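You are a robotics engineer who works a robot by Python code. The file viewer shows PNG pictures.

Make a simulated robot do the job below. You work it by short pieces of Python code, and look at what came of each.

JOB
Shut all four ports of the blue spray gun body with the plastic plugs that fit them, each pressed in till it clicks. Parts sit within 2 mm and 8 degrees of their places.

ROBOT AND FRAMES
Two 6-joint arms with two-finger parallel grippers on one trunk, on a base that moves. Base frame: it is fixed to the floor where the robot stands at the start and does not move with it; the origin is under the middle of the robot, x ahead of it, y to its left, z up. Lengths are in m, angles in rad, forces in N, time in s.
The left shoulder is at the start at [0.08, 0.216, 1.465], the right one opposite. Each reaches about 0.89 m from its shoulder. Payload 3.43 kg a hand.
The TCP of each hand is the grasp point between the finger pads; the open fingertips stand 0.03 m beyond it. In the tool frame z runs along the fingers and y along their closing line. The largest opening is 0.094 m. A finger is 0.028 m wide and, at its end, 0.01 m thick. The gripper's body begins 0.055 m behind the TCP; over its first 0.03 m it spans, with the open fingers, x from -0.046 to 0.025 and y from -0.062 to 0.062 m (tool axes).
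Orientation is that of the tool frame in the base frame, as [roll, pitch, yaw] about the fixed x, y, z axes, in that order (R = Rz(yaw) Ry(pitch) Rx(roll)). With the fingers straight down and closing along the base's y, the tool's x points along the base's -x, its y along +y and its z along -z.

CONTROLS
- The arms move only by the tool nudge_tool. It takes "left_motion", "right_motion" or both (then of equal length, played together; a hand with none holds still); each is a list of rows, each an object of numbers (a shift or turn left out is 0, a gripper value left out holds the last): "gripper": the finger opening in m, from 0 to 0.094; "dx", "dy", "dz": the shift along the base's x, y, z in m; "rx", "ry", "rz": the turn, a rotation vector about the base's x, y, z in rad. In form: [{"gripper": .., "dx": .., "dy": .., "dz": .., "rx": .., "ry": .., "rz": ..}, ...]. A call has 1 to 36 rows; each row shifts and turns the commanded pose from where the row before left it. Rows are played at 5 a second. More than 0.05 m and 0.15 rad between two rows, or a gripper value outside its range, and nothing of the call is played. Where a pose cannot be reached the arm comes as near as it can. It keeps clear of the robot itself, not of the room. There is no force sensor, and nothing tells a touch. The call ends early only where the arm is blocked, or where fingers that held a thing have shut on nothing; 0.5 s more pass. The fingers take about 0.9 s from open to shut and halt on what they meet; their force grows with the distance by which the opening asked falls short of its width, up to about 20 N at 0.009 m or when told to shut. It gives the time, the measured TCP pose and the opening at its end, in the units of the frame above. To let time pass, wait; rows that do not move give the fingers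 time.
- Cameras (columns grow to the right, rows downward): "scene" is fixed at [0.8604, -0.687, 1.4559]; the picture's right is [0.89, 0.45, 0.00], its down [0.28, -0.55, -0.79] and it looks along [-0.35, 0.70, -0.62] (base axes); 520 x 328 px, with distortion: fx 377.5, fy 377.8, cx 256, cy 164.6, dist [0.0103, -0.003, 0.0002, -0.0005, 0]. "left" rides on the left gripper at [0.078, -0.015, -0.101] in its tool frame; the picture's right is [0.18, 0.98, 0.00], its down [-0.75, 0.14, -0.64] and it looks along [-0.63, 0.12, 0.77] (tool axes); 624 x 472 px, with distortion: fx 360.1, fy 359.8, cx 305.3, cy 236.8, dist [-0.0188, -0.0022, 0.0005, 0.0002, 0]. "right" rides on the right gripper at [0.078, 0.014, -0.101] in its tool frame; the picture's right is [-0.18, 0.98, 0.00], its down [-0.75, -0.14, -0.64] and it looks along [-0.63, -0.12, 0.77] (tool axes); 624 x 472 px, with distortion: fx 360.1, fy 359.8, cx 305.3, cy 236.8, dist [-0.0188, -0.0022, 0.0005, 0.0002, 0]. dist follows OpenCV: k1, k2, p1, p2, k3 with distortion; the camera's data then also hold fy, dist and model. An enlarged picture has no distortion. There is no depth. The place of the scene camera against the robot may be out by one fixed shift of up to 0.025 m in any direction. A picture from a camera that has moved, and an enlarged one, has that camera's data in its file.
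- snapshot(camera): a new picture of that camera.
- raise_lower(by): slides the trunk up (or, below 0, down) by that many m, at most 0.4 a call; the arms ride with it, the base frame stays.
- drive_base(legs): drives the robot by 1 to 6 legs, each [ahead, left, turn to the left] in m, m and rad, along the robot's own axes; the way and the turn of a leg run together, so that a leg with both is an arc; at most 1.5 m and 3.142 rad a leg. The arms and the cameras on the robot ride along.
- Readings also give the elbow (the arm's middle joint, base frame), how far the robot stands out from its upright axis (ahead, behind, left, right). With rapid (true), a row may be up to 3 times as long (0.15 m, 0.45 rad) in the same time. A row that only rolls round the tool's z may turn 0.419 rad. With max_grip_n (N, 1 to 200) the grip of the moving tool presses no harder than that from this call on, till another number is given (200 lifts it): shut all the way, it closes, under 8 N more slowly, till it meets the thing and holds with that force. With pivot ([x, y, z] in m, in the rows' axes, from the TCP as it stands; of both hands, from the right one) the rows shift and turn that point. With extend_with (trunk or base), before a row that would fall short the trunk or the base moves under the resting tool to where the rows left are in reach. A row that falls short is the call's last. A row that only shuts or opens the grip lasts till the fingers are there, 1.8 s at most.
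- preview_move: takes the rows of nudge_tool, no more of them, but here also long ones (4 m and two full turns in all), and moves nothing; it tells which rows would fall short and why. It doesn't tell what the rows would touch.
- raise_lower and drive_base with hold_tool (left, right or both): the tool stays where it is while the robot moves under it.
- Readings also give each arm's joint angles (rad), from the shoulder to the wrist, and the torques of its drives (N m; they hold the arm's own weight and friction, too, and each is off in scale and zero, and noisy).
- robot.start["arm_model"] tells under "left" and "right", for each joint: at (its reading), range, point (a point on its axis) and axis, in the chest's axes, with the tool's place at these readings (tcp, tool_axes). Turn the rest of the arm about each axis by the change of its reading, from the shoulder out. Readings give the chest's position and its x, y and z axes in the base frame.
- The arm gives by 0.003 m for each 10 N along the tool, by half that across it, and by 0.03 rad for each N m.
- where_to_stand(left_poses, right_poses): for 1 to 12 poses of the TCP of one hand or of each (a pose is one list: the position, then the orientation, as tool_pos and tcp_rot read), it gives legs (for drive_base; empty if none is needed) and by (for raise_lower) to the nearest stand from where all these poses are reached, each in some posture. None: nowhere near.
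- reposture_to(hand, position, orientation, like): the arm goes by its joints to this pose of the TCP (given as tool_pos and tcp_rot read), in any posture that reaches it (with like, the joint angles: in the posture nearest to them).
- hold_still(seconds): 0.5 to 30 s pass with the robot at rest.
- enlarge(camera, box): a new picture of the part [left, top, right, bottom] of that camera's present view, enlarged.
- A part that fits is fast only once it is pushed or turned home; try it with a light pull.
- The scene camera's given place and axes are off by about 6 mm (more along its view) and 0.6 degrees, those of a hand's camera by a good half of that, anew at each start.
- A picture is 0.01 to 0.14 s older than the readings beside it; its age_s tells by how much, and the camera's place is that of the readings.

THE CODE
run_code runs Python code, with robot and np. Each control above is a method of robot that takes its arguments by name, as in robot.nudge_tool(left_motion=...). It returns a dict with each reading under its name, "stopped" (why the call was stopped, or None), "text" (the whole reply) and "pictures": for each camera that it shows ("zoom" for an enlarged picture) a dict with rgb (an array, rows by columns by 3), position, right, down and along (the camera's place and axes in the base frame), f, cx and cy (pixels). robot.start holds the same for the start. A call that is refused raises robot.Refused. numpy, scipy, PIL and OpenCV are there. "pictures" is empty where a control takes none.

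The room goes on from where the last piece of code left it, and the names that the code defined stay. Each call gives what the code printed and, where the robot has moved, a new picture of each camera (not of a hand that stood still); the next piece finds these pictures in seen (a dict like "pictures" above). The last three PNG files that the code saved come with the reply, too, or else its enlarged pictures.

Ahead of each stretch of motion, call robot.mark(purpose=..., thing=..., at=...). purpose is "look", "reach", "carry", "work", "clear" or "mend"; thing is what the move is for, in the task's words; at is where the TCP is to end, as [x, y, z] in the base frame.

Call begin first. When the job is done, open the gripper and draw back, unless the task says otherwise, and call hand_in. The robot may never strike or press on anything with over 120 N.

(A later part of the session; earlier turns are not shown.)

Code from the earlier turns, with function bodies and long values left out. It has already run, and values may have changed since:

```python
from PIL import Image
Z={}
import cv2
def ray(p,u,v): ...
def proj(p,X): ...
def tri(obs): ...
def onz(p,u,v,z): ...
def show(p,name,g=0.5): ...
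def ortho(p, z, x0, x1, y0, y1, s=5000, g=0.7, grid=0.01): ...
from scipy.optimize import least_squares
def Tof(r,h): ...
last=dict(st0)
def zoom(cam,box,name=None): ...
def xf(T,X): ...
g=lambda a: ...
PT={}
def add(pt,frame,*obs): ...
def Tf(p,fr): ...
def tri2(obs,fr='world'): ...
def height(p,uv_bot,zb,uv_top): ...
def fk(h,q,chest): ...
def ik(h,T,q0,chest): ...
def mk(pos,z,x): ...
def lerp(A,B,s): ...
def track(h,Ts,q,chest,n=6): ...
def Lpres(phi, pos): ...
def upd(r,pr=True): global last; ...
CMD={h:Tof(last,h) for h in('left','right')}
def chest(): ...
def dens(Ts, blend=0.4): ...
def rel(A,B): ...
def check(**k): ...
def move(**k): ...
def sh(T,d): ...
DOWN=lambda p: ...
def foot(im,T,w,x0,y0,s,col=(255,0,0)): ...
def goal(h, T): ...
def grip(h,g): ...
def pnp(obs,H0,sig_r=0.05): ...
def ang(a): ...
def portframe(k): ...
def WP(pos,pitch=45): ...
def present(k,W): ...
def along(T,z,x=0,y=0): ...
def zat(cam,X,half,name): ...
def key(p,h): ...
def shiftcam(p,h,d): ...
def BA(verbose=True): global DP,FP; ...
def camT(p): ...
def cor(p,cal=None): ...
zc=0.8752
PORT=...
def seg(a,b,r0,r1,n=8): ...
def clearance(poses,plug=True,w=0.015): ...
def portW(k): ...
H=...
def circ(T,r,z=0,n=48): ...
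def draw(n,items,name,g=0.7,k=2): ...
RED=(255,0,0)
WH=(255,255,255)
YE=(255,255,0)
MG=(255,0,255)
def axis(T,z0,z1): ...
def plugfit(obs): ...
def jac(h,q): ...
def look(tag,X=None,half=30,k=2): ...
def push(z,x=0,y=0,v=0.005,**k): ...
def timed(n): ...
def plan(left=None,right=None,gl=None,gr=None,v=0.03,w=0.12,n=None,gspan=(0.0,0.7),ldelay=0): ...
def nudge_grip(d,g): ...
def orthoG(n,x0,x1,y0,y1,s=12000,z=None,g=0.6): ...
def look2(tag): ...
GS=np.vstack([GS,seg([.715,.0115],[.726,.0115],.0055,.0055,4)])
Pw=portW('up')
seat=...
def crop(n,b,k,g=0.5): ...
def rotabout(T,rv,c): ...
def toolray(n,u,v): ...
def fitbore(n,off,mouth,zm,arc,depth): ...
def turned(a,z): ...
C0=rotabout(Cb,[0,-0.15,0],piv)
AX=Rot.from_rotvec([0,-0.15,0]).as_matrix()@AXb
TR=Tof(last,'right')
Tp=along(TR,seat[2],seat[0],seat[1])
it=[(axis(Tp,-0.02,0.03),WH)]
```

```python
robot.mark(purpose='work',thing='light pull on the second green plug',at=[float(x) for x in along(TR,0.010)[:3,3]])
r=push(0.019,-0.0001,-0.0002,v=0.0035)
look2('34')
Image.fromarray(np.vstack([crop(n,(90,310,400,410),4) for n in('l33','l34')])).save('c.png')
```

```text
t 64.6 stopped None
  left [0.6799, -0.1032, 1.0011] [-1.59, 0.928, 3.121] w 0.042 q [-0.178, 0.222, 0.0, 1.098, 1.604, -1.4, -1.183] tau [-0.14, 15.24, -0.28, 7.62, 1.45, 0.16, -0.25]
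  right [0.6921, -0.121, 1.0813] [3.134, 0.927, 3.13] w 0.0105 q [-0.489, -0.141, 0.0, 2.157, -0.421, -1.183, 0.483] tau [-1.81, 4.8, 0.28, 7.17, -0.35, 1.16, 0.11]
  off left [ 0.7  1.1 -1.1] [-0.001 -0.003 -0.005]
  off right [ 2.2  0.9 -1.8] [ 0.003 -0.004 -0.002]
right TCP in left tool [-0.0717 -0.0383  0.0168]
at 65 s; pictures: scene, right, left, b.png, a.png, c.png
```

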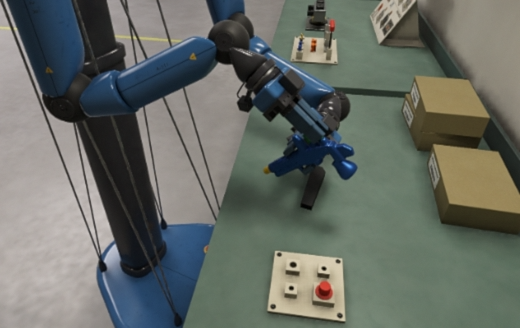

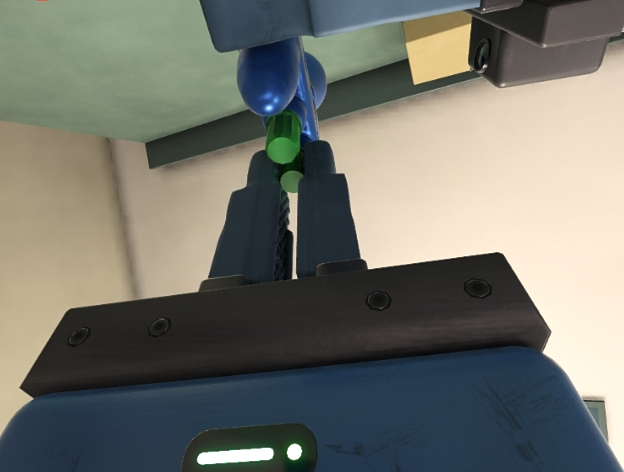

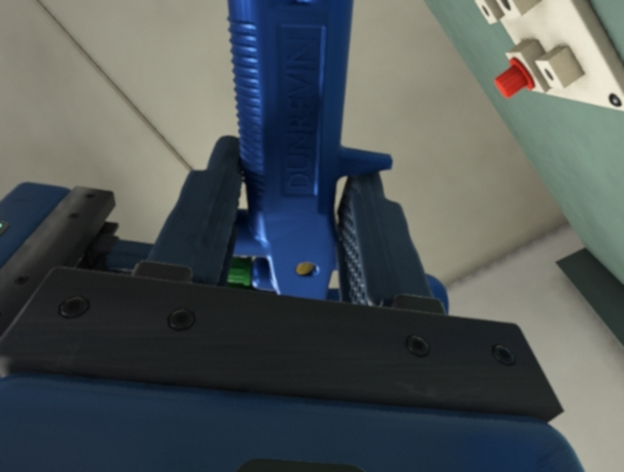

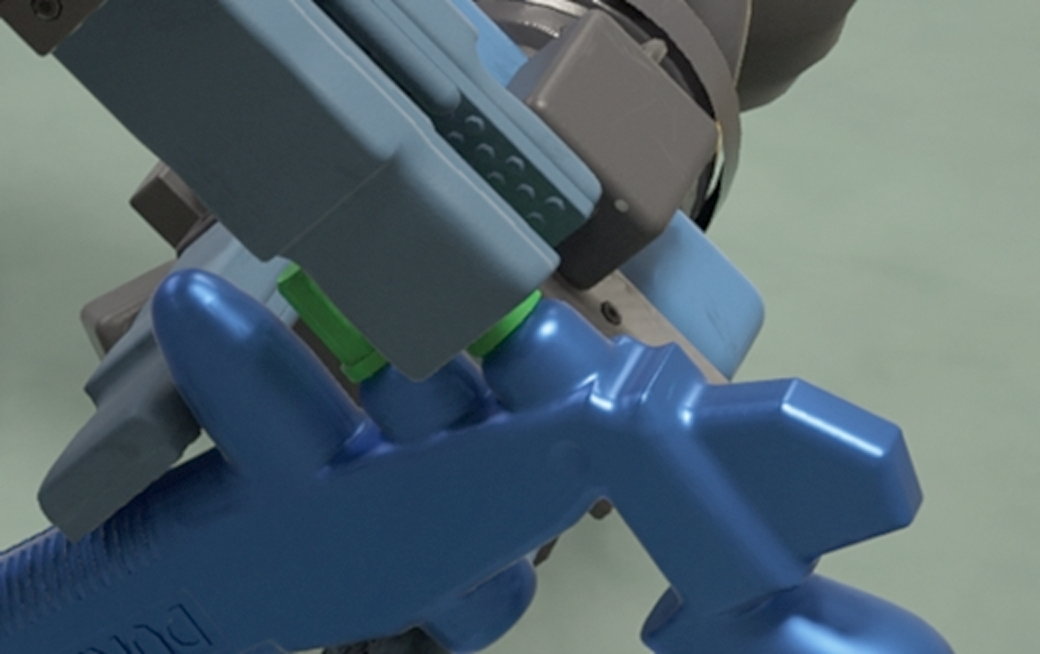

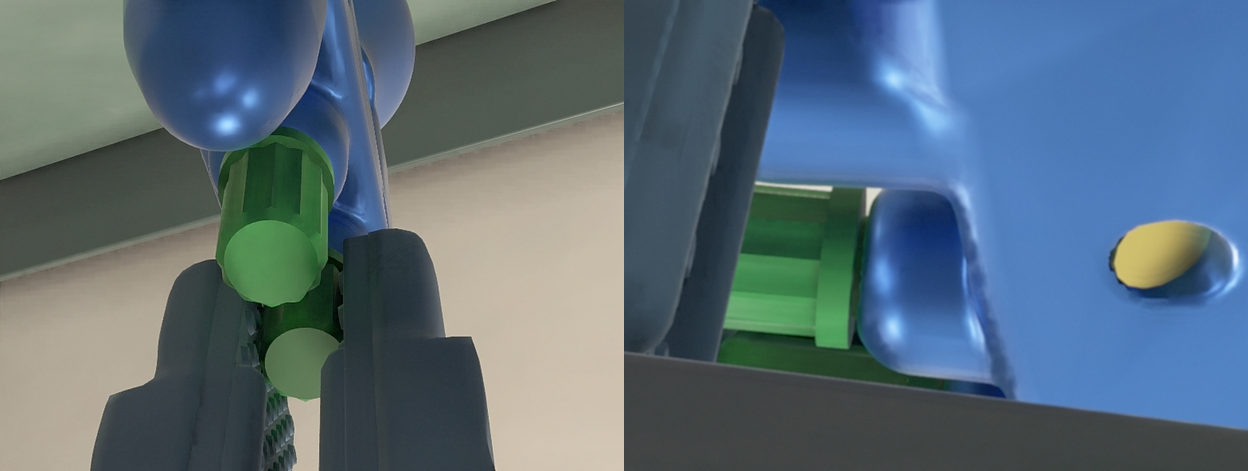

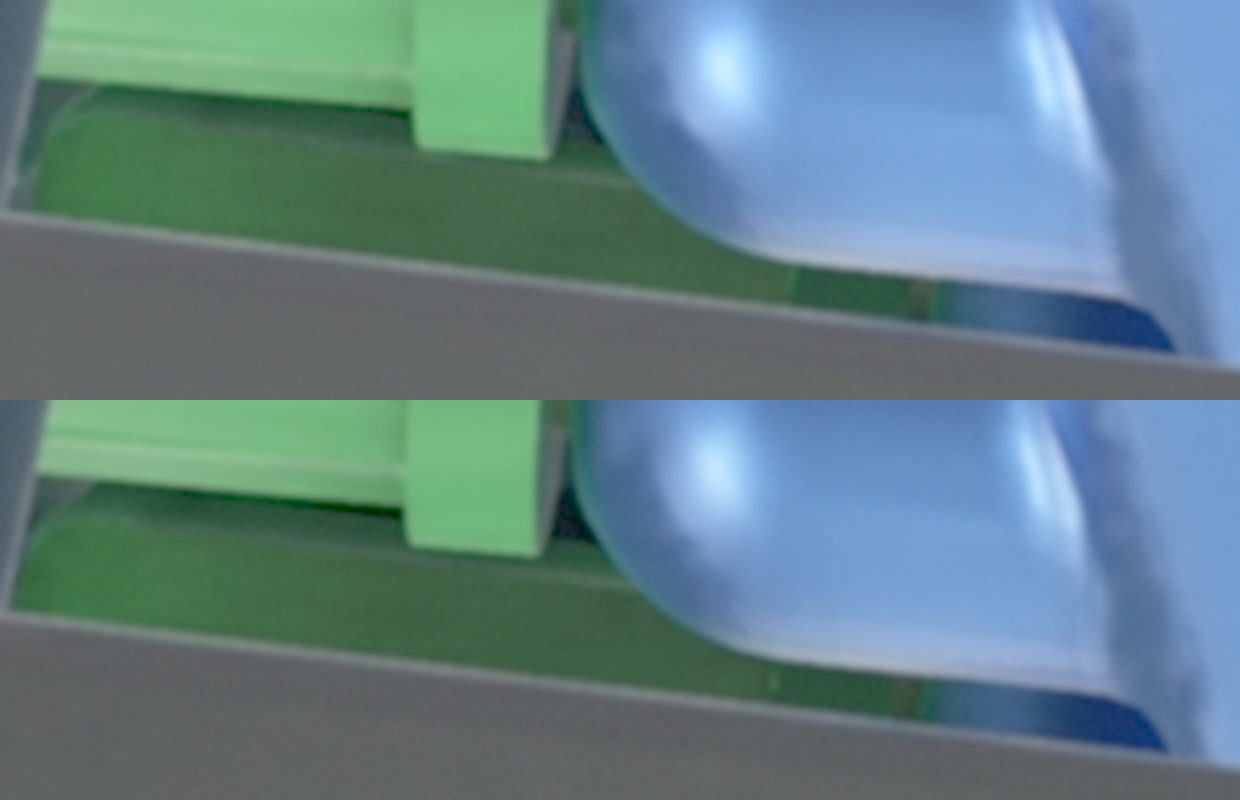

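```python
pts=[(221,113),(232,102),(260,101),(300,112),(340,131),(375,155),(390,177),(380,188),(350,186),(310,175),(270,156),(238,133)]
def f(x):
    c=np.array([x[0],x[1],zc]);n=ang(x[2]);r=[]
    T=mk(c,-n,np.cross([0,0,1.],-n));uv=proj(cor(Z['lC']),circ(T,x[3],0,720))
    return [np.linalg.norm(uv-p,axis=1).min() for p in pts]
s=least_squares(f,[0.6173,0.0335,170,0.012],x_scale=[.001,.001,1,.001],diff_step=1e-4);print(s.x,s.fun.round(1))
PORT['nose']=(np.array([s.x[0],s.x[1],zc]),ang(s.x[2]))
box=(0.605,0.67,0.0,0.07)
def withaxis(im,s_=9000):
    c,n=PORT['nose'];a=c+n*0.01;b=c-n*0.05
    cv2.line(im,(int((a[1]-box[2])*s_),int((a[0]-box[0])*s_)),(int((b[1]-box[2])*s_),int((b[0]-box[0])*s_)),(255,0,0),1);return im
zat('scene',xf(Tof(last,'left')@H,[0.635,0.03,zc]),42,'s34n')
Image.fromarray(np.vstack([np.hstack([withaxis(ortho(cor(Z[n]),zc,*box,s=9000)) for n in('lC','sA')]),np.hstack([withaxis(orthoG(n,*box,s=9000)) for n in('s8g','s34n')])])).save('a.png')
T=portframe('nose');draw('lC',[(circ(T,s.x[3],0,100),RED)],'b.png')
print('red',onz(cor(Z['plateB']),402,110,0.890),onz(cor(Z['plateA']),401,118,0.8902),PT['greenNE'])
```

```text
[  0.6178   0.0343 168.1851   0.0124] [0.  1.8 0.9 1.6 0.9 0.4 1.  0.3 0.2 1.2 0.9 0.6]
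red [ 0.8021 -0.2977  0.89  ] [ 0.7865 -0.2501  0.8902] [ 0.7865 -0.2503  0.8902]
at 65 s; pictures: a.png, b.png
```

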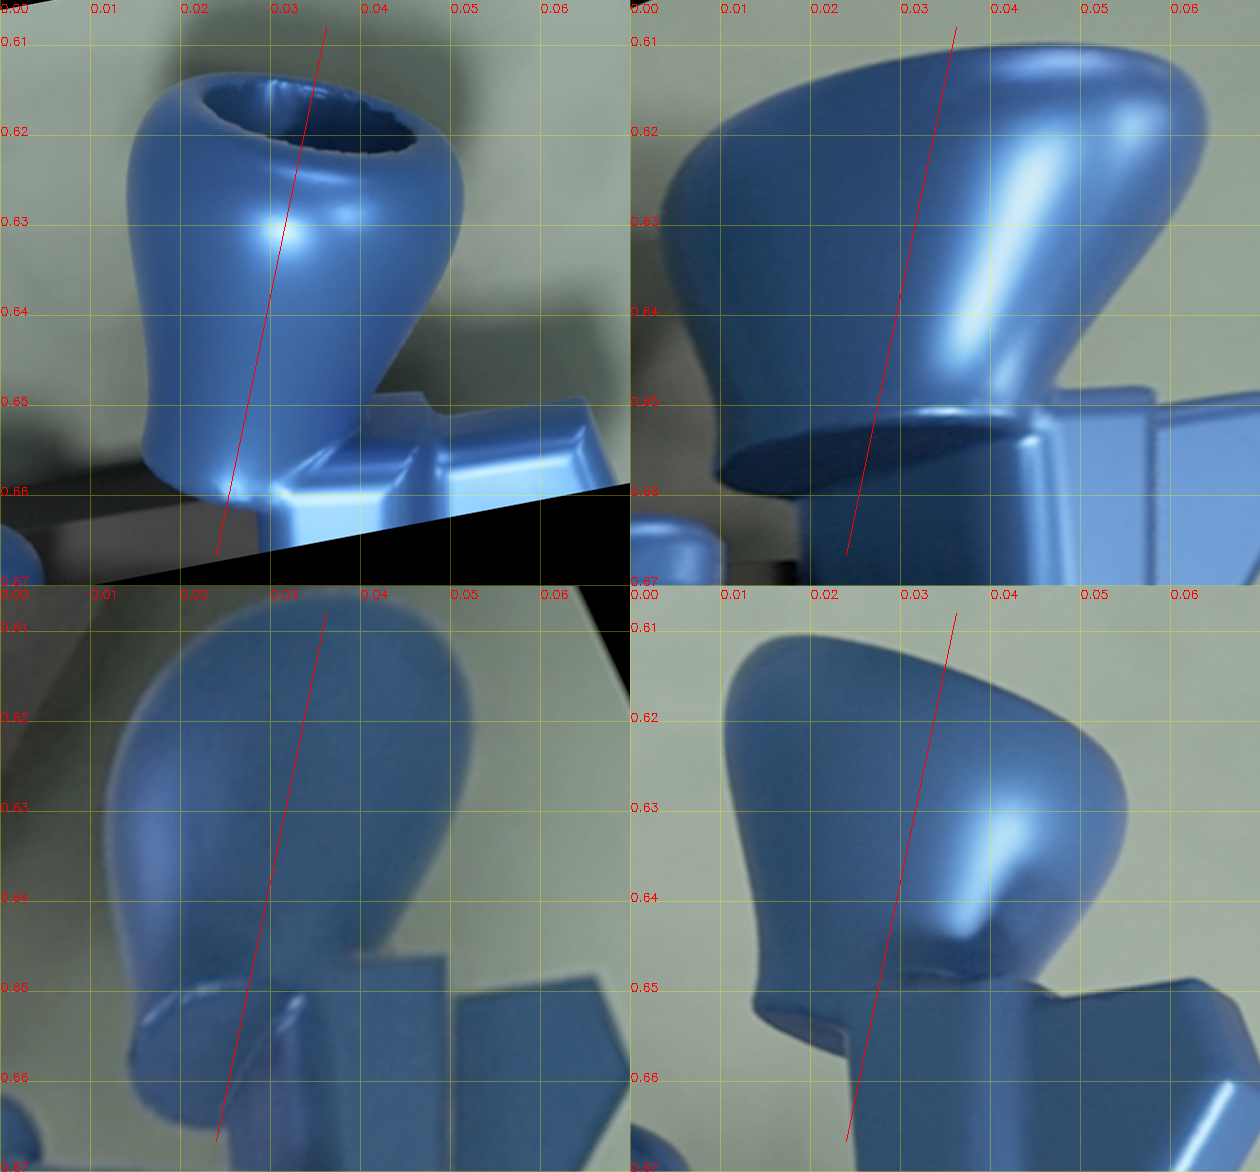

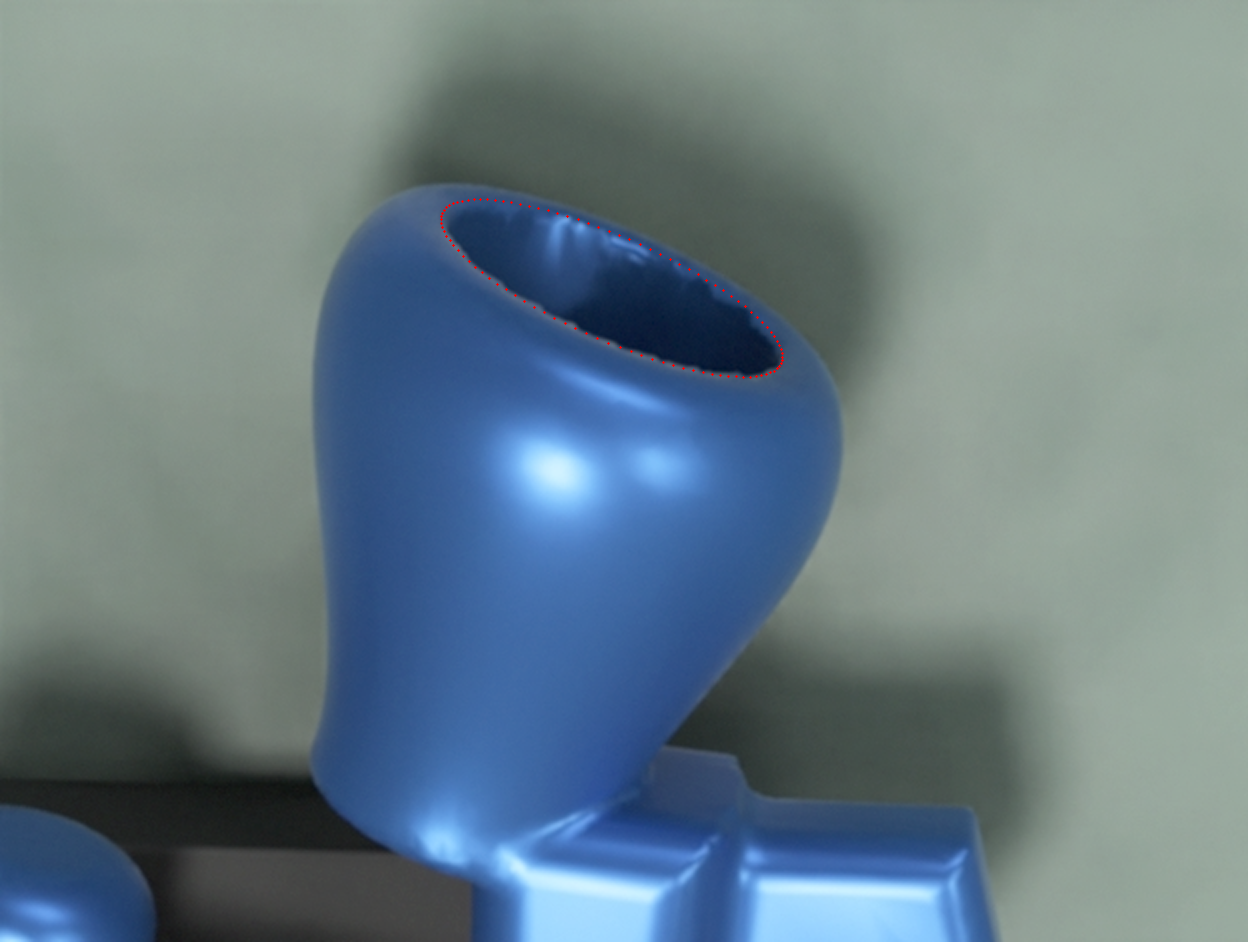

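```python
robot.mark(purpose='clear',thing='second green plastic plug',at=[float(x) for x in along(CMD['right'],-0.04)[:3,3]])
r=grip('right',0.036)
look2('35');Image.fromarray(np.vstack([crop(n,(90,310,400,410),4) for n in('l34','l35')])).save('c.png')
GS=np.vstack([GS,seg([.709,.031],[.720,.0297],.0055,.0055,4)])
Wn=WP([0.665,-0.12,1.03]);Ln=present('nose',Wn);Lng=goal('left',Ln)
Lmid=rotabout(CMD['left'],[0,np.radians(95),0],CMD['left'][:3,3]);Lmid[:3,3]=(CMD['left'][:3,3]+Lng[:3,3])/2+[0,0,0.004]
print(Lmid[:3,3],Lng[:3,3],rel(Lmid,Lng))
OFFP=np.array([-0.0005,0.001,-0.0012])
tg=np.array([0.8021,-0.2979,0.9055]);gp=DOWN(tg-OFFP)
K=dict(left=[Lmid],right=[along(CMD['right'],-0.048),sh(along(CMD['right'],-0.048),[0.012,-0.06,-0.005]),sh(gp,[0,0,0.06]),gp],ldelay=3,w=0.13)
rows,poses=plan(**K);c=clearance(poses,False,0.036);print(c);assert c[1:].min()>7
zmin=min((xf(T@H,GS[:,:3])[:,2]-GS[:,3]).min() for T in poses['left']);print(zmin);assert zmin>0.88
robot.mark(purpose='reach',thing='red plastic plug',at=[float(x) for x in tg])
r=move(**K)
zoom('right',[220,90,370,235],'r36')
draw('r36',[(np.array([0.8021,-0.2979,0.89]),WH),(axis(Tof(last,'right'),0,0.04),MG)],'a.png')
zat('scene',xf(Tof(last,'left')@H,[0.69,-0.03,zc]),75,'s36');draw('s36',[],'b.png')
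```

```text
t 65.5 stopped None
  left [0.6797, -0.1041, 1.0026] [-1.591, 0.923, 3.122] w 0.042 q [-0.178, 0.222, 0.0, 1.094, 1.602, -1.396, -1.178] tau [-1.11, 15.6, -0.52, 8.08, 1.9, -0.61, -0.34]
  right [0.69, -0.1213, 1.0827] [-3.141, 0.92, 3.135] w 0.0357 q [-0.49, -0.138, 0.0, 2.164, -0.419, -1.199, 0.476] tau [-0.25, 5.41, 0.78, 5.62, -0.31, 1.41, 0.07]
right TCP in left tool [-0.0703 -0.0402  0.0162]
[ 0.7214 -0.1037  1.0065] [ 0.7637 -0.103   1.0027] (array([ 0.0423,  0.0006, -0.0038]), array([0.0003, 1.7157, 0.003 ]))
[ 13.  17.  24.  25.  31.  40.  50.  59.  65.  68.  75.  85.  95. 104.
 105. 104. 103.]
0.8935940270900904
t 69.5 stopped None
  left [0.7229, -0.1023, 1.004] [-1.568, -0.733, 3.126] w 0.042 q [-0.157, 0.384, 0.0, 0.857, 1.621, -1.435, 0.398] tau [-1.22, 18.72, -0.56, 7.76, 1.79, -0.65, -0.26]
  right [0.8025, -0.2978, 0.9052] [-3.139, -0.001, 3.14] w 0.0357 q [0.077, 0.541, 0.0, 0.951, -0.005, -1.494, -0.077] tau [-0.94, 14.94, 0.73, 5.43, -0.02, -0.04, 0.14]
  off left [ 1.5  1.4 -2.5] [-0.001  0.    -0.001]
  off right [-0.1  1.1 -1.5] [-0.003  0.001 -0.002]
at 69 s; pictures: scene, right, left, c.png, a.png, b.png
```

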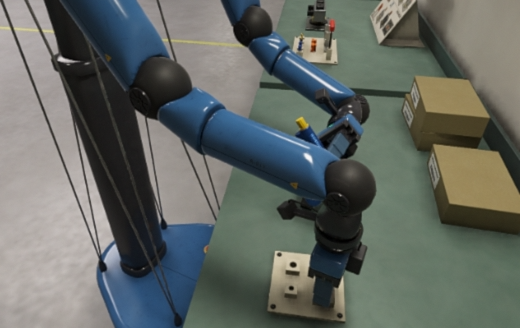

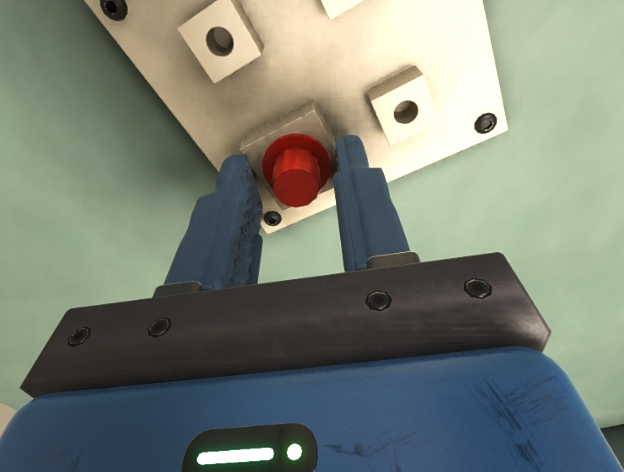

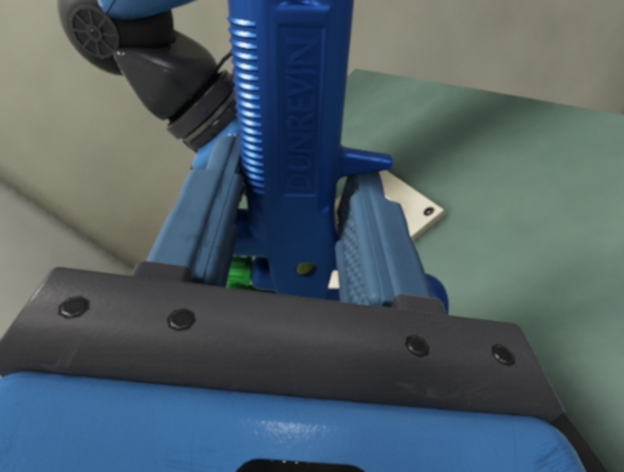

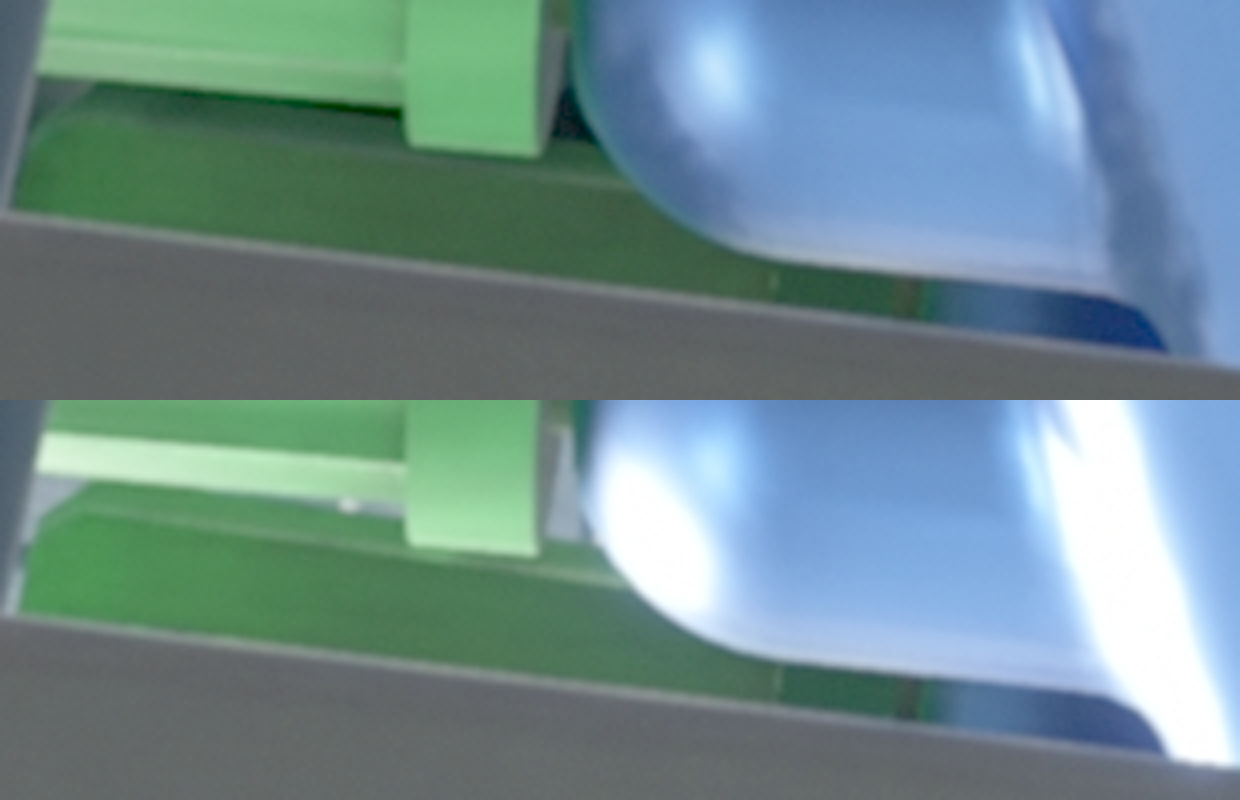

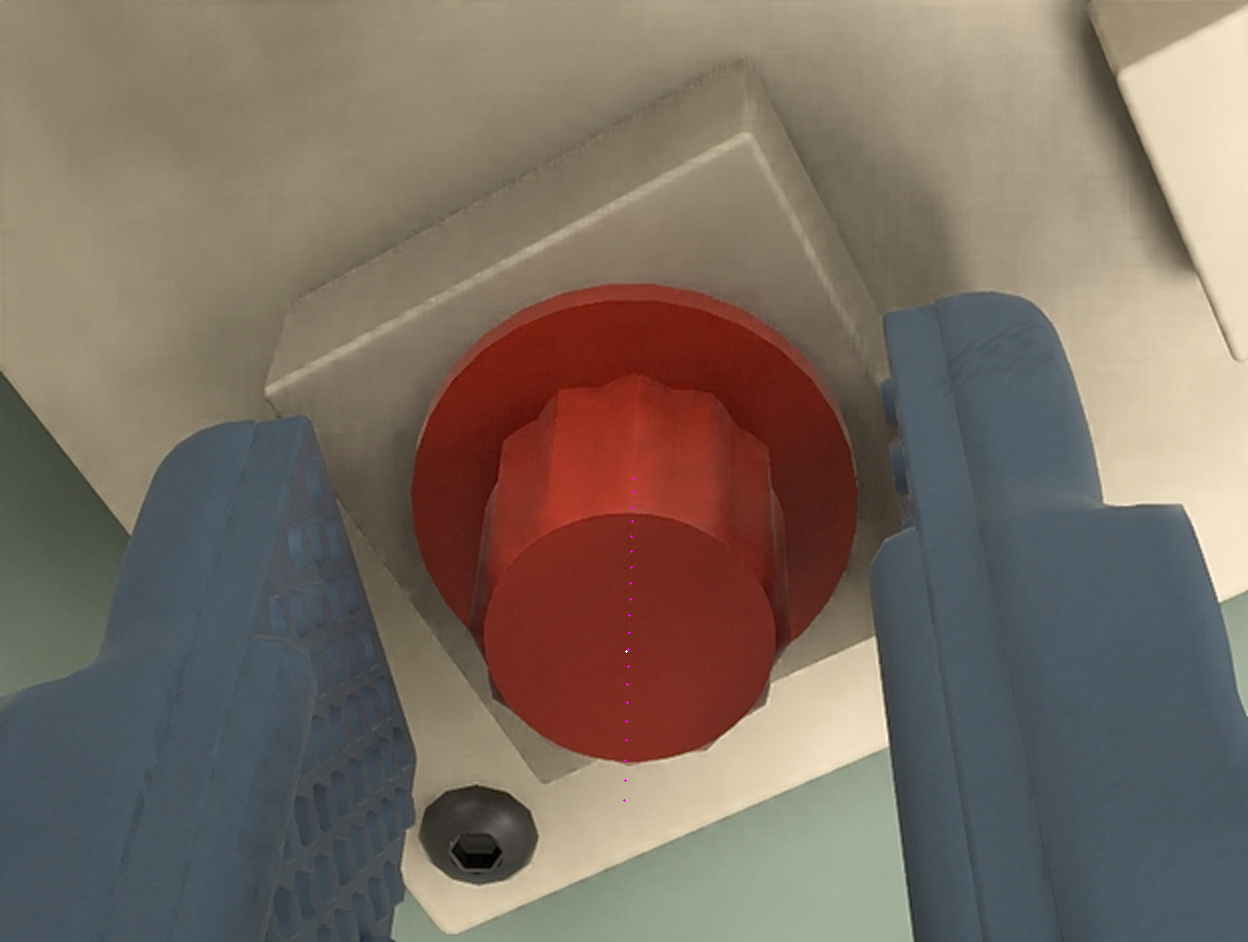

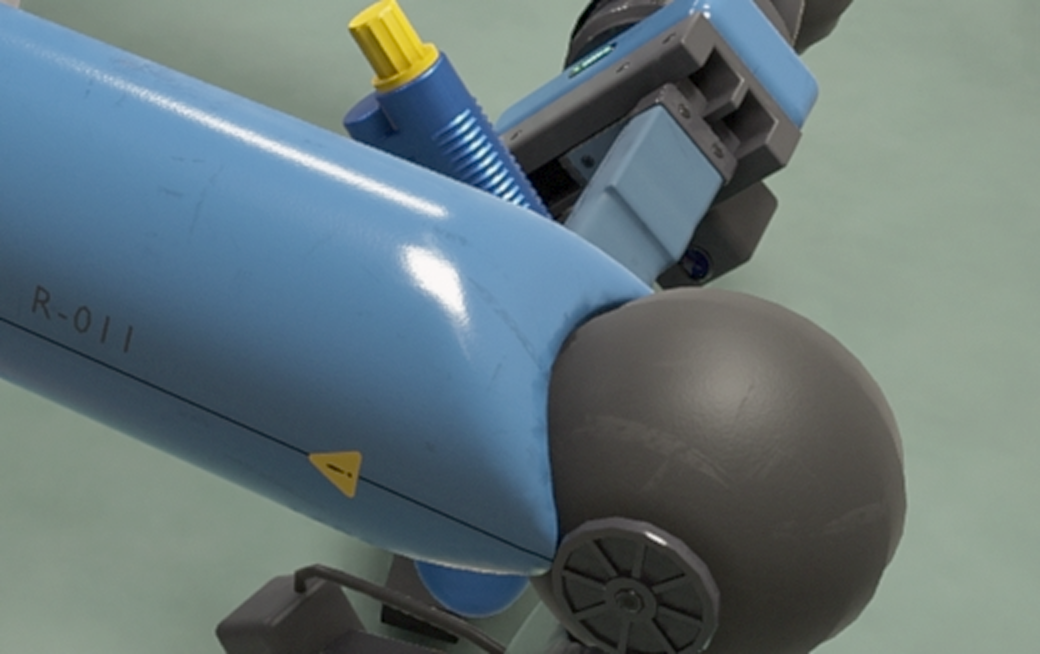

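```python
r=nudge_grip([0.0,0.0006,0.0],0.0)
assert 0.016<last['right_gripper_width']<0.022
Lng=goal('left',Ln)
OFFW=np.array([0.0003,0.001,-0.0004])
so=sh(along(rotabout(Wn,[0,-0.008,0],Wn[:3,3]),-0.066,x=-0.0008,y=0.0005),-OFFW)
K=dict(left=[Lng],right=[sh(CMD['right'],[0,0,0.045]),along(Wn,-0.09,y=-0.07),along(so,-0.02),so],v=0.028,w=0.13)
rows,poses=plan(**K);c=clearance(poses,True,0.019);print(c);assert c.min()>8
def plugclear(poses):
    out=[]
    for L,R in zip(poses['left'],poses['right']):
        X=np.vstack([circ(R,0.012,0.046,12),circ(R,0.016,0.035,12)]);C=xf(L@H,GS[:,:3]);out.append((np.linalg.norm(C[:,None]-X[None],axis=2)-GS[:,3:4]).min())
    return (1000*np.array(out)).round()
c=plugclear(poses);print(c);assert c.min()>8
robot.mark(purpose='carry',thing='red plug to the nose port',at=[float(x) for x in along(so,0.031)[:3,3]])
r=move(**K)
Pw=portW('nose')
zoom('right',[220,70,370,215],'r37');zat('scene',Pw[:3,3],42,'s37')
it=[(circ(Pw,0.0124),RED),(axis(Pw,-0.04,0.04),WH)]
draw('r37',it,'a.png');draw('s37',it,'b.png',k=3)
print(np.linalg.inv(Tof(last,'right'))@Pw)
```

```text
t 70.6 stopped None
  left [0.7244, -0.1019, 1.005] [-1.569, -0.736, 3.124] w 0.042 q [-0.159, 0.386, 0.0, 0.855, 1.62, -1.435, 0.4] tau [-1.04, 18.06, -0.53, 8.11, 1.87, -0.76, -0.29]
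  right [0.8021, -0.2972, 0.907] [-3.139, -0.001, 3.14] w 0.0187 q [0.075, 0.539, 0.0, 0.955, -0.005, -1.496, -0.075] tau [-0.48, 15.39, 0.44, 4.98, 0.02, 0.06, 0.12]
[104. 105.  92.  83.  73.  60.  54.  72.  78.  71.  67.  56.  36.  21.
  10.]
[159. 157. 142. 128. 114.  99.  88.  84.  82.  72.  64.  54.  36.  21.
  11.]
t 74.2 stopped None
  left [0.761, -0.1037, 1.0037] [1.555, -0.694, 0.015] w 0.042 q [-0.15, 0.574, 0.0, 0.517, 1.655, -1.438, 1.96] tau [-1.08, 20.33, -0.56, 7.28, 1.74, -1.02, -0.28]
  right [0.6183, -0.1189, 1.077] [3.137, 0.795, 3.135] w 0.0187 q [-0.602, -0.258, 0.0, 2.316, -0.424, -1.375, 0.539] tau [-0.88, 2.55, 0.29, 5.62, -0.41, 1.17, 0.1]
  off left [-0.2  0.9 -0.8] [-0.002  0.    -0.   ]
  off right [ 0.1  1.6 -0.3] [ 0.003 -0.002 -0.003]
[[ 0.9999  0.0082  0.0065  0.0029]
 [-0.0082  1.      0.0015 -0.0023]
 [-0.0064 -0.0016  1.      0.0637]
 [ 0.      0.      0.      1.    ]]
at 74 s; pictures: scene, right, left, a.png, b.png
```

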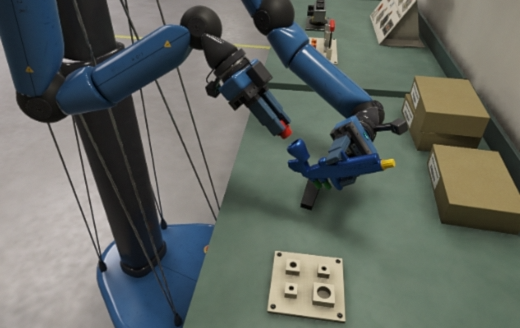

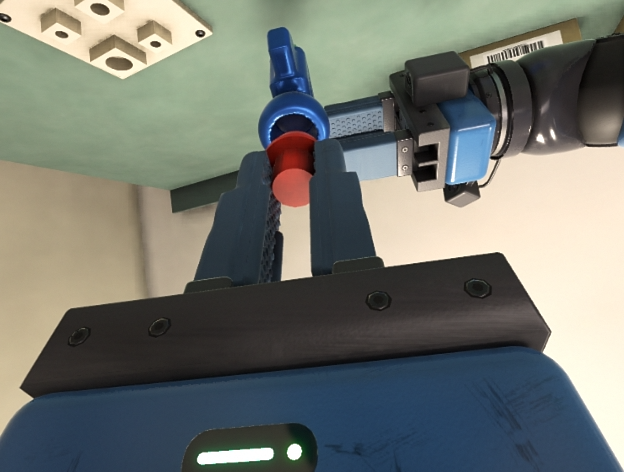

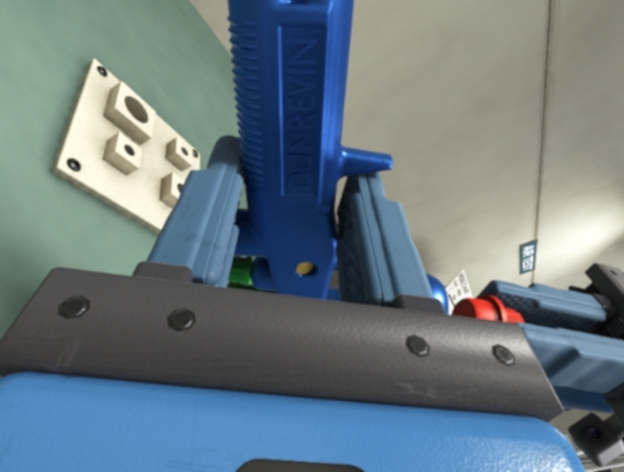

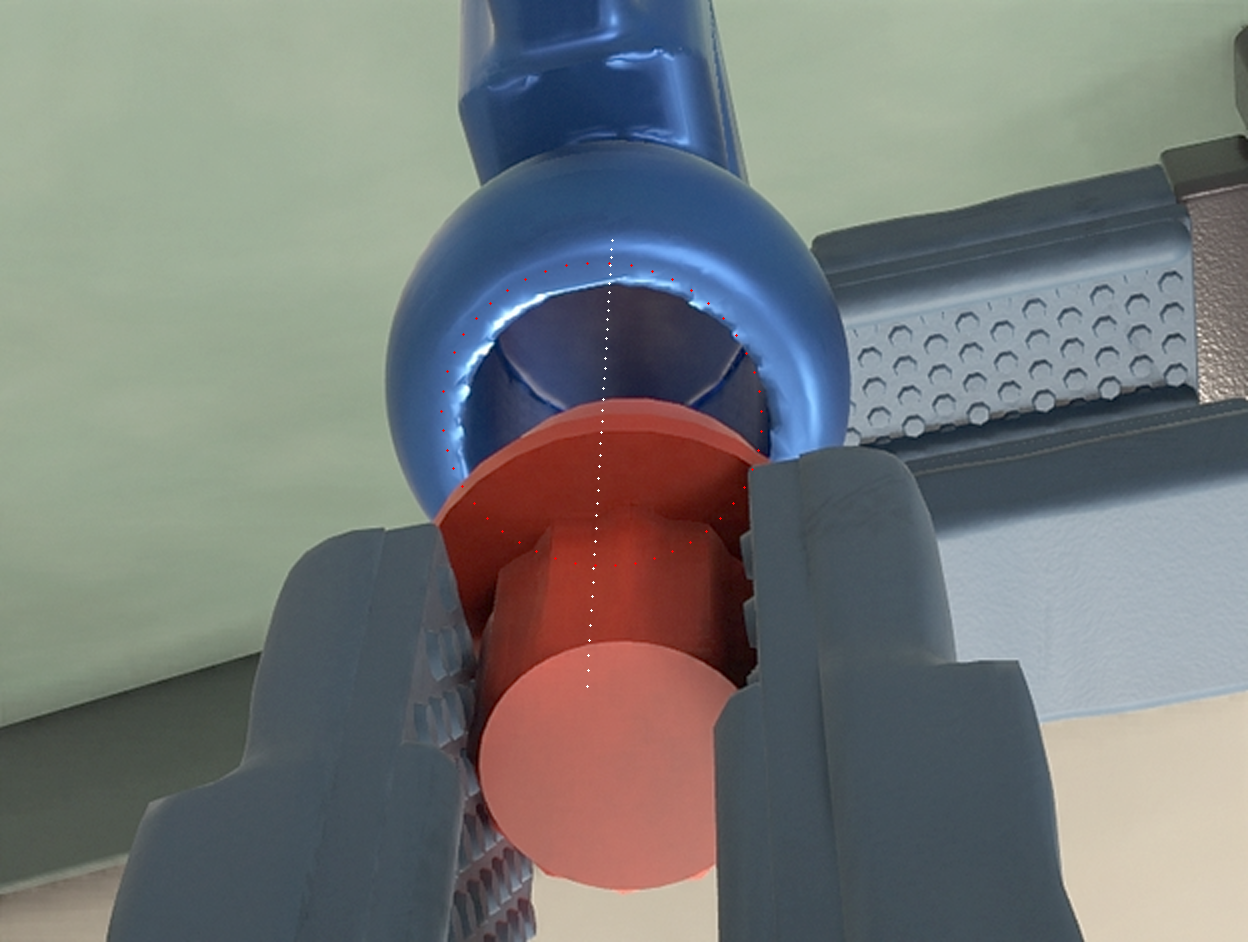

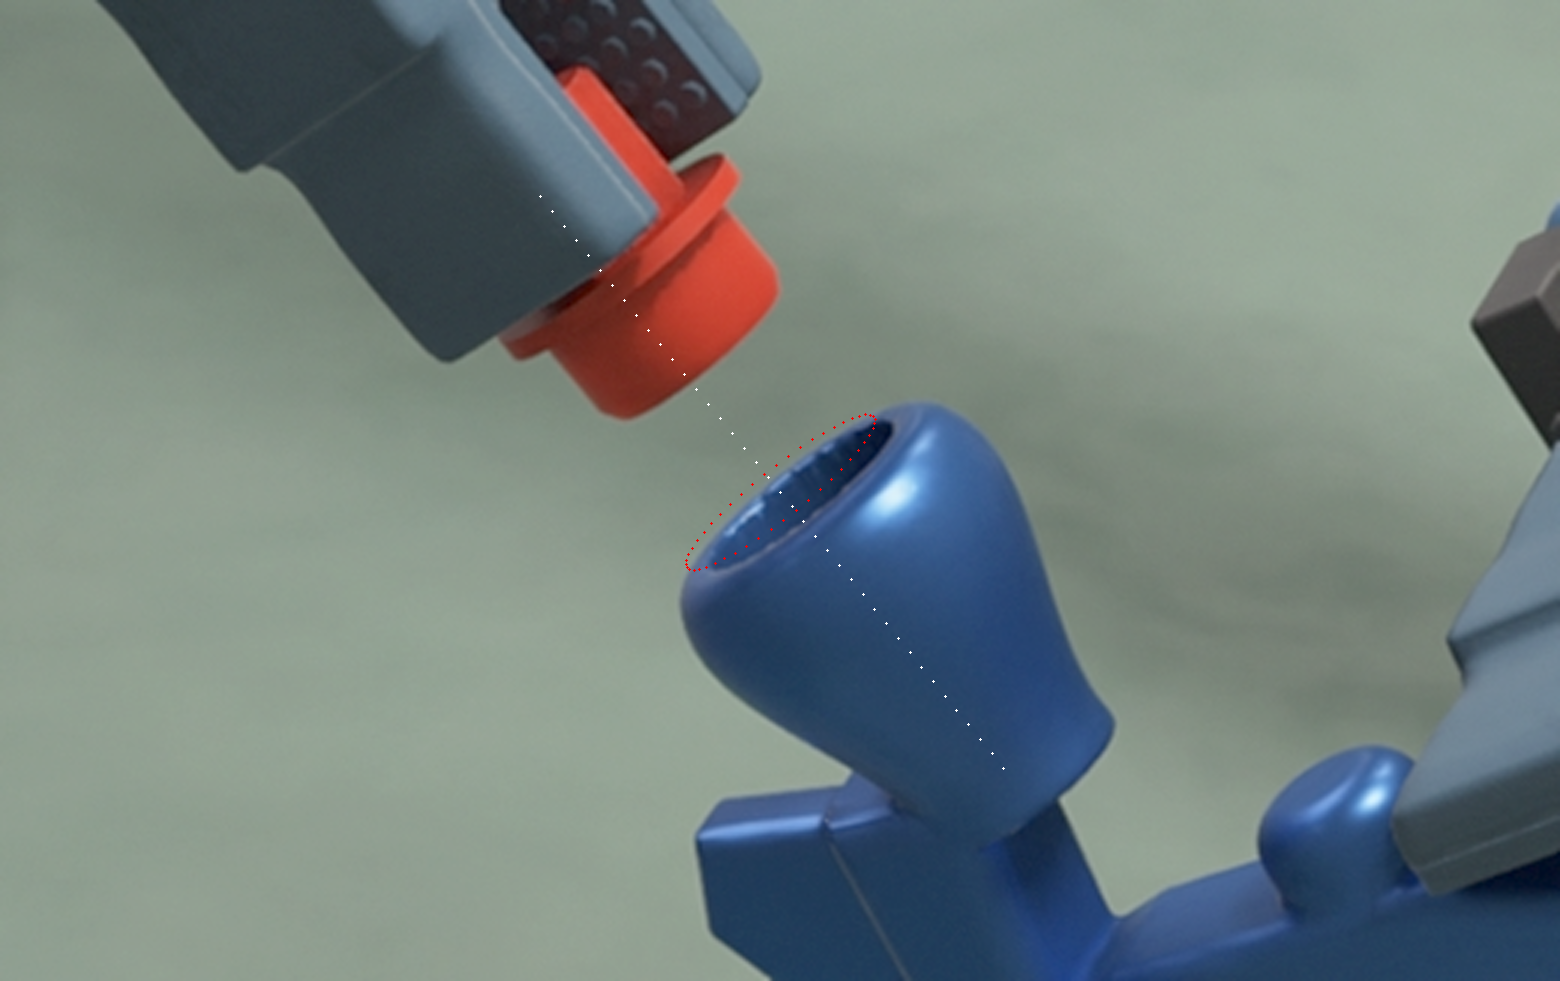

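```python
seat=plugfit([('r37',-0.019,624,765),('s37',-0.001,621/1.5,257/1.5)])
X,e=tri2([('r37',617/2,428/2),('s37',800/3,495/3)],'right');print('port in tool',X,e,'delta',X-seat)
TR=Tof(last,'right');Tp=along(TR,seat[2],seat[0],seat[1]);Pp=along(TR,X[2],X[0],X[1])
it=[(circ(Pp,0.012),RED),(axis(Pp,0,0.04),YE),(axis(Tp,-0.02,0.03),WH),(circ(Tp,0.0147),WH),(circ(Tp,0.0087,-0.019),WH),(circ(Tp,0.0113,0.009),WH)]
draw('r37',it,'a.png');draw('s37',it,'b.png',k=3)
zoom('left',[400,255,530,345],'l37');zoom('left',[210,225,320,305],'l37g')
Image.fromarray(g(np.hstack([Z['l37g']['rgb'],Z['l37']['rgb']]))).save('c.png')
```

```text
plug seat in tool [ 0.0011 -0.0001  0.0351] res mm [-0.07 -0.07  0.05 -0.09]
port in tool [ 0.0015 -0.0015  0.0652] [0.0001 0.0001] delta [ 0.0005 -0.0013  0.0302]
at 74 s; pictures: a.png, b.png, c.png
```

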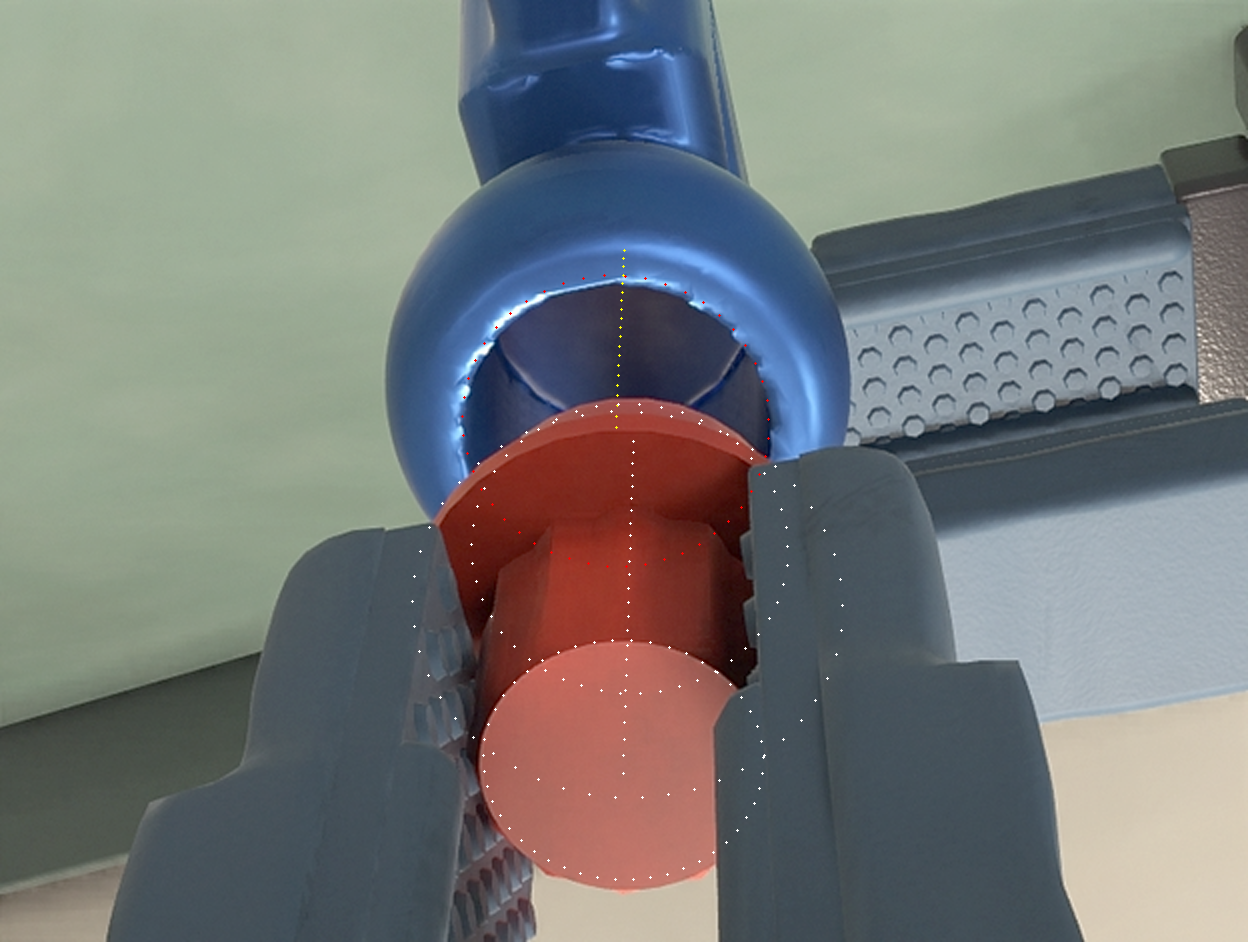

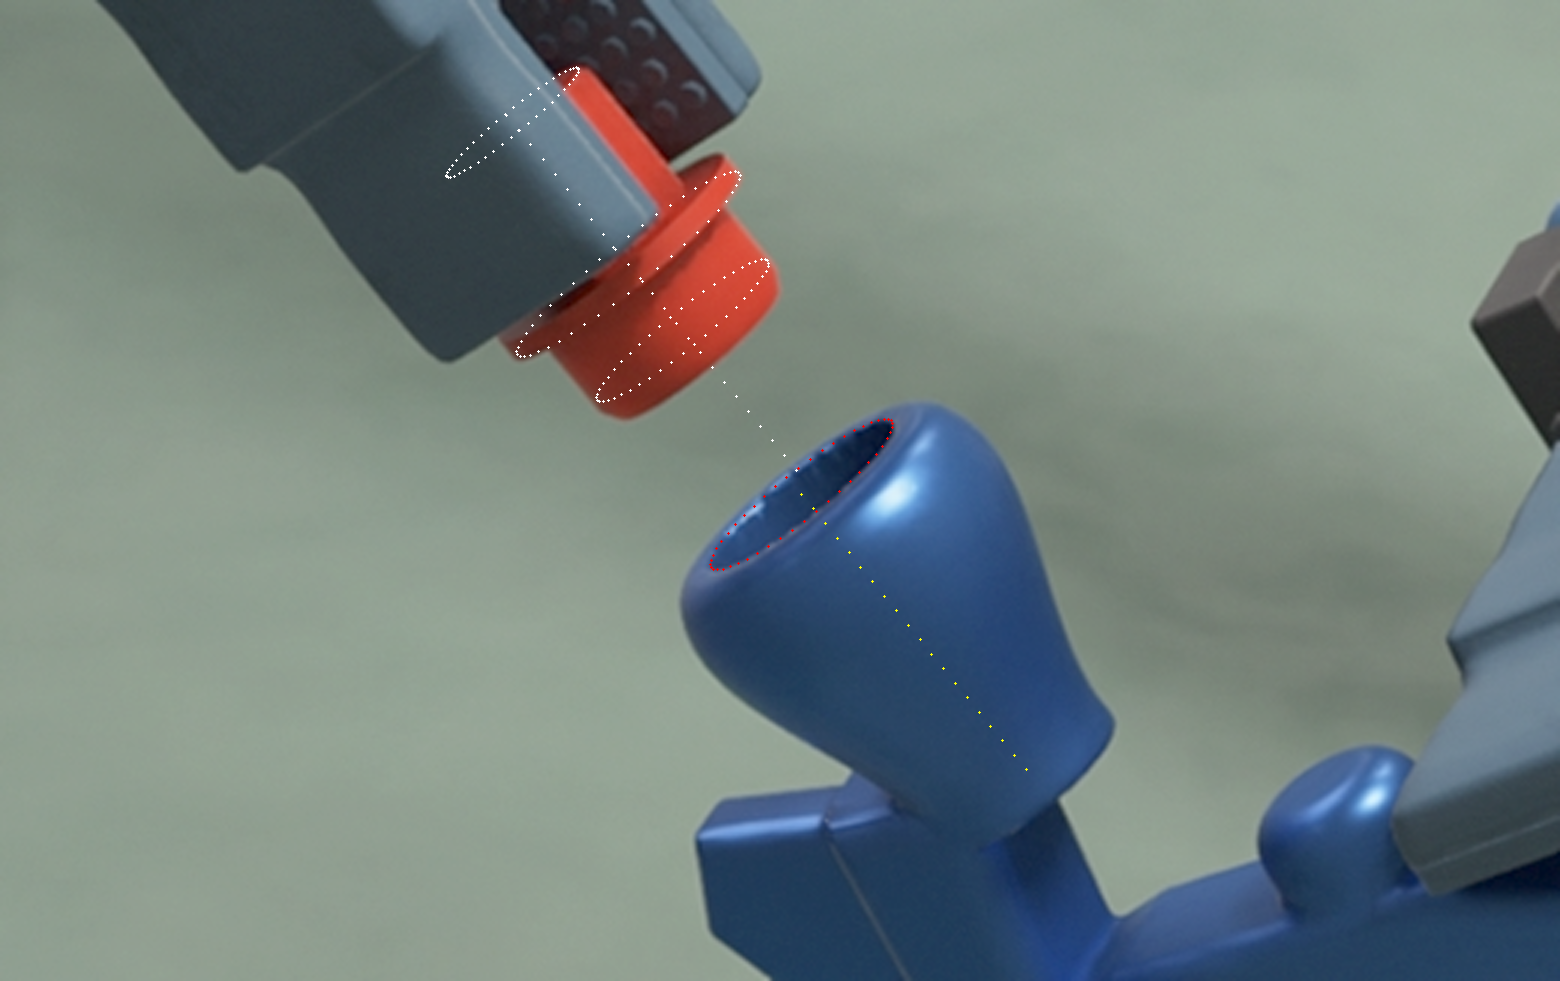

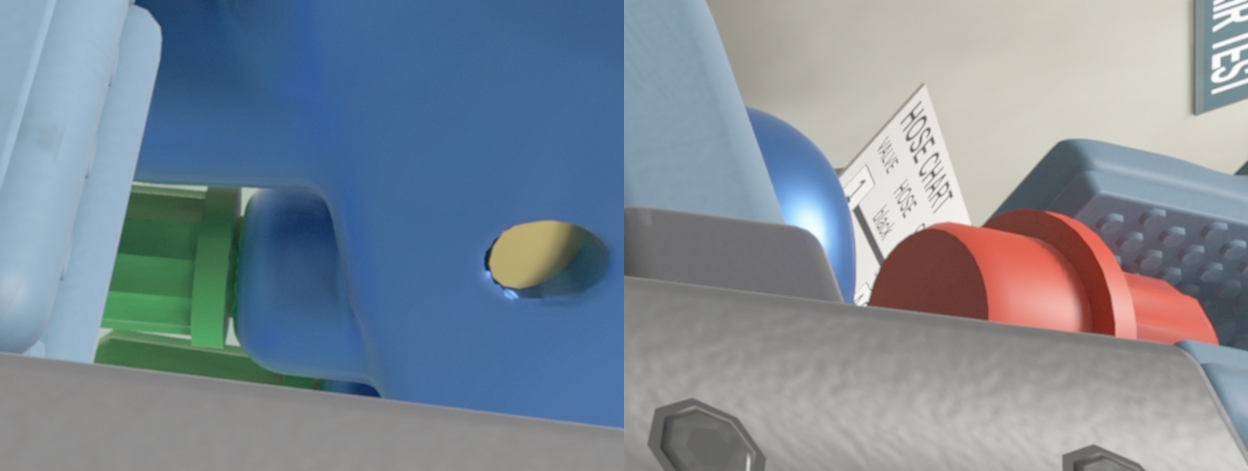

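```python
C0=CMD['right'].copy();AX=TR[:3,:3].copy()
robot.mark(purpose='work',thing='press the red plug into the nose port',at=[float(x) for x in along(TR,0.033)[:3,3]])
r=move(right=[sh(C0,AX@[0.0003,-0.001,0.013]),sh(C0,AX@[0.0003,-0.001,0.0245])],v=0.0045)
def look3(tag):
    zoom('right',[220,70,370,215],'r'+tag);zat('scene',Pw[:3,3],42,'s'+tag);zoom('left',[300,130,530,345],'l'+tag)
    draw('r'+tag,[],'a.png',k=1);draw('s'+tag,[],'b.png',k=2);draw('l'+tag,[],'c.png',k=1)
    Image.fromarray(np.hstack([np.array(Image.open('a.png')),np.array(Image.open('c.png'))])).save('a.png')
    import os;os.remove('c.png')
    print('right TCP in left tool',(np.linalg.inv(Tof(last,'left'))@Tof(last,'right'))[:3,3])
look3('38')
```

```text
t 75.9 stopped None
  left [0.7614, -0.1037, 1.0035] [1.555, -0.694, 0.015] w 0.042 q [-0.15, 0.578, 0.0, 0.508, 1.656, -1.438, 1.955] tau [-0.85, 21.51, -0.44, 6.59, 1.76, -1.12, -0.2]
  right [0.6351, -0.1214, 1.0599] [3.137, 0.796, 3.137] w 0.0187 q [-0.56, -0.237, 0.0, 2.241, -0.401, -1.311, 0.524] tau [-1.28, 3.44, 0.14, 5.6, -0.5, 1.39, 0.23]
  off left [ 0.2  0.9 -1. ] [-0.002  0.    -0.   ]
  off right [-0.4  0.1  0. ] [ 0.003 -0.003 -0.001]
right TCP in left tool [-0.0612  0.124   0.0178]
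at 76 s; pictures: scene, right, b.png, a.png
```

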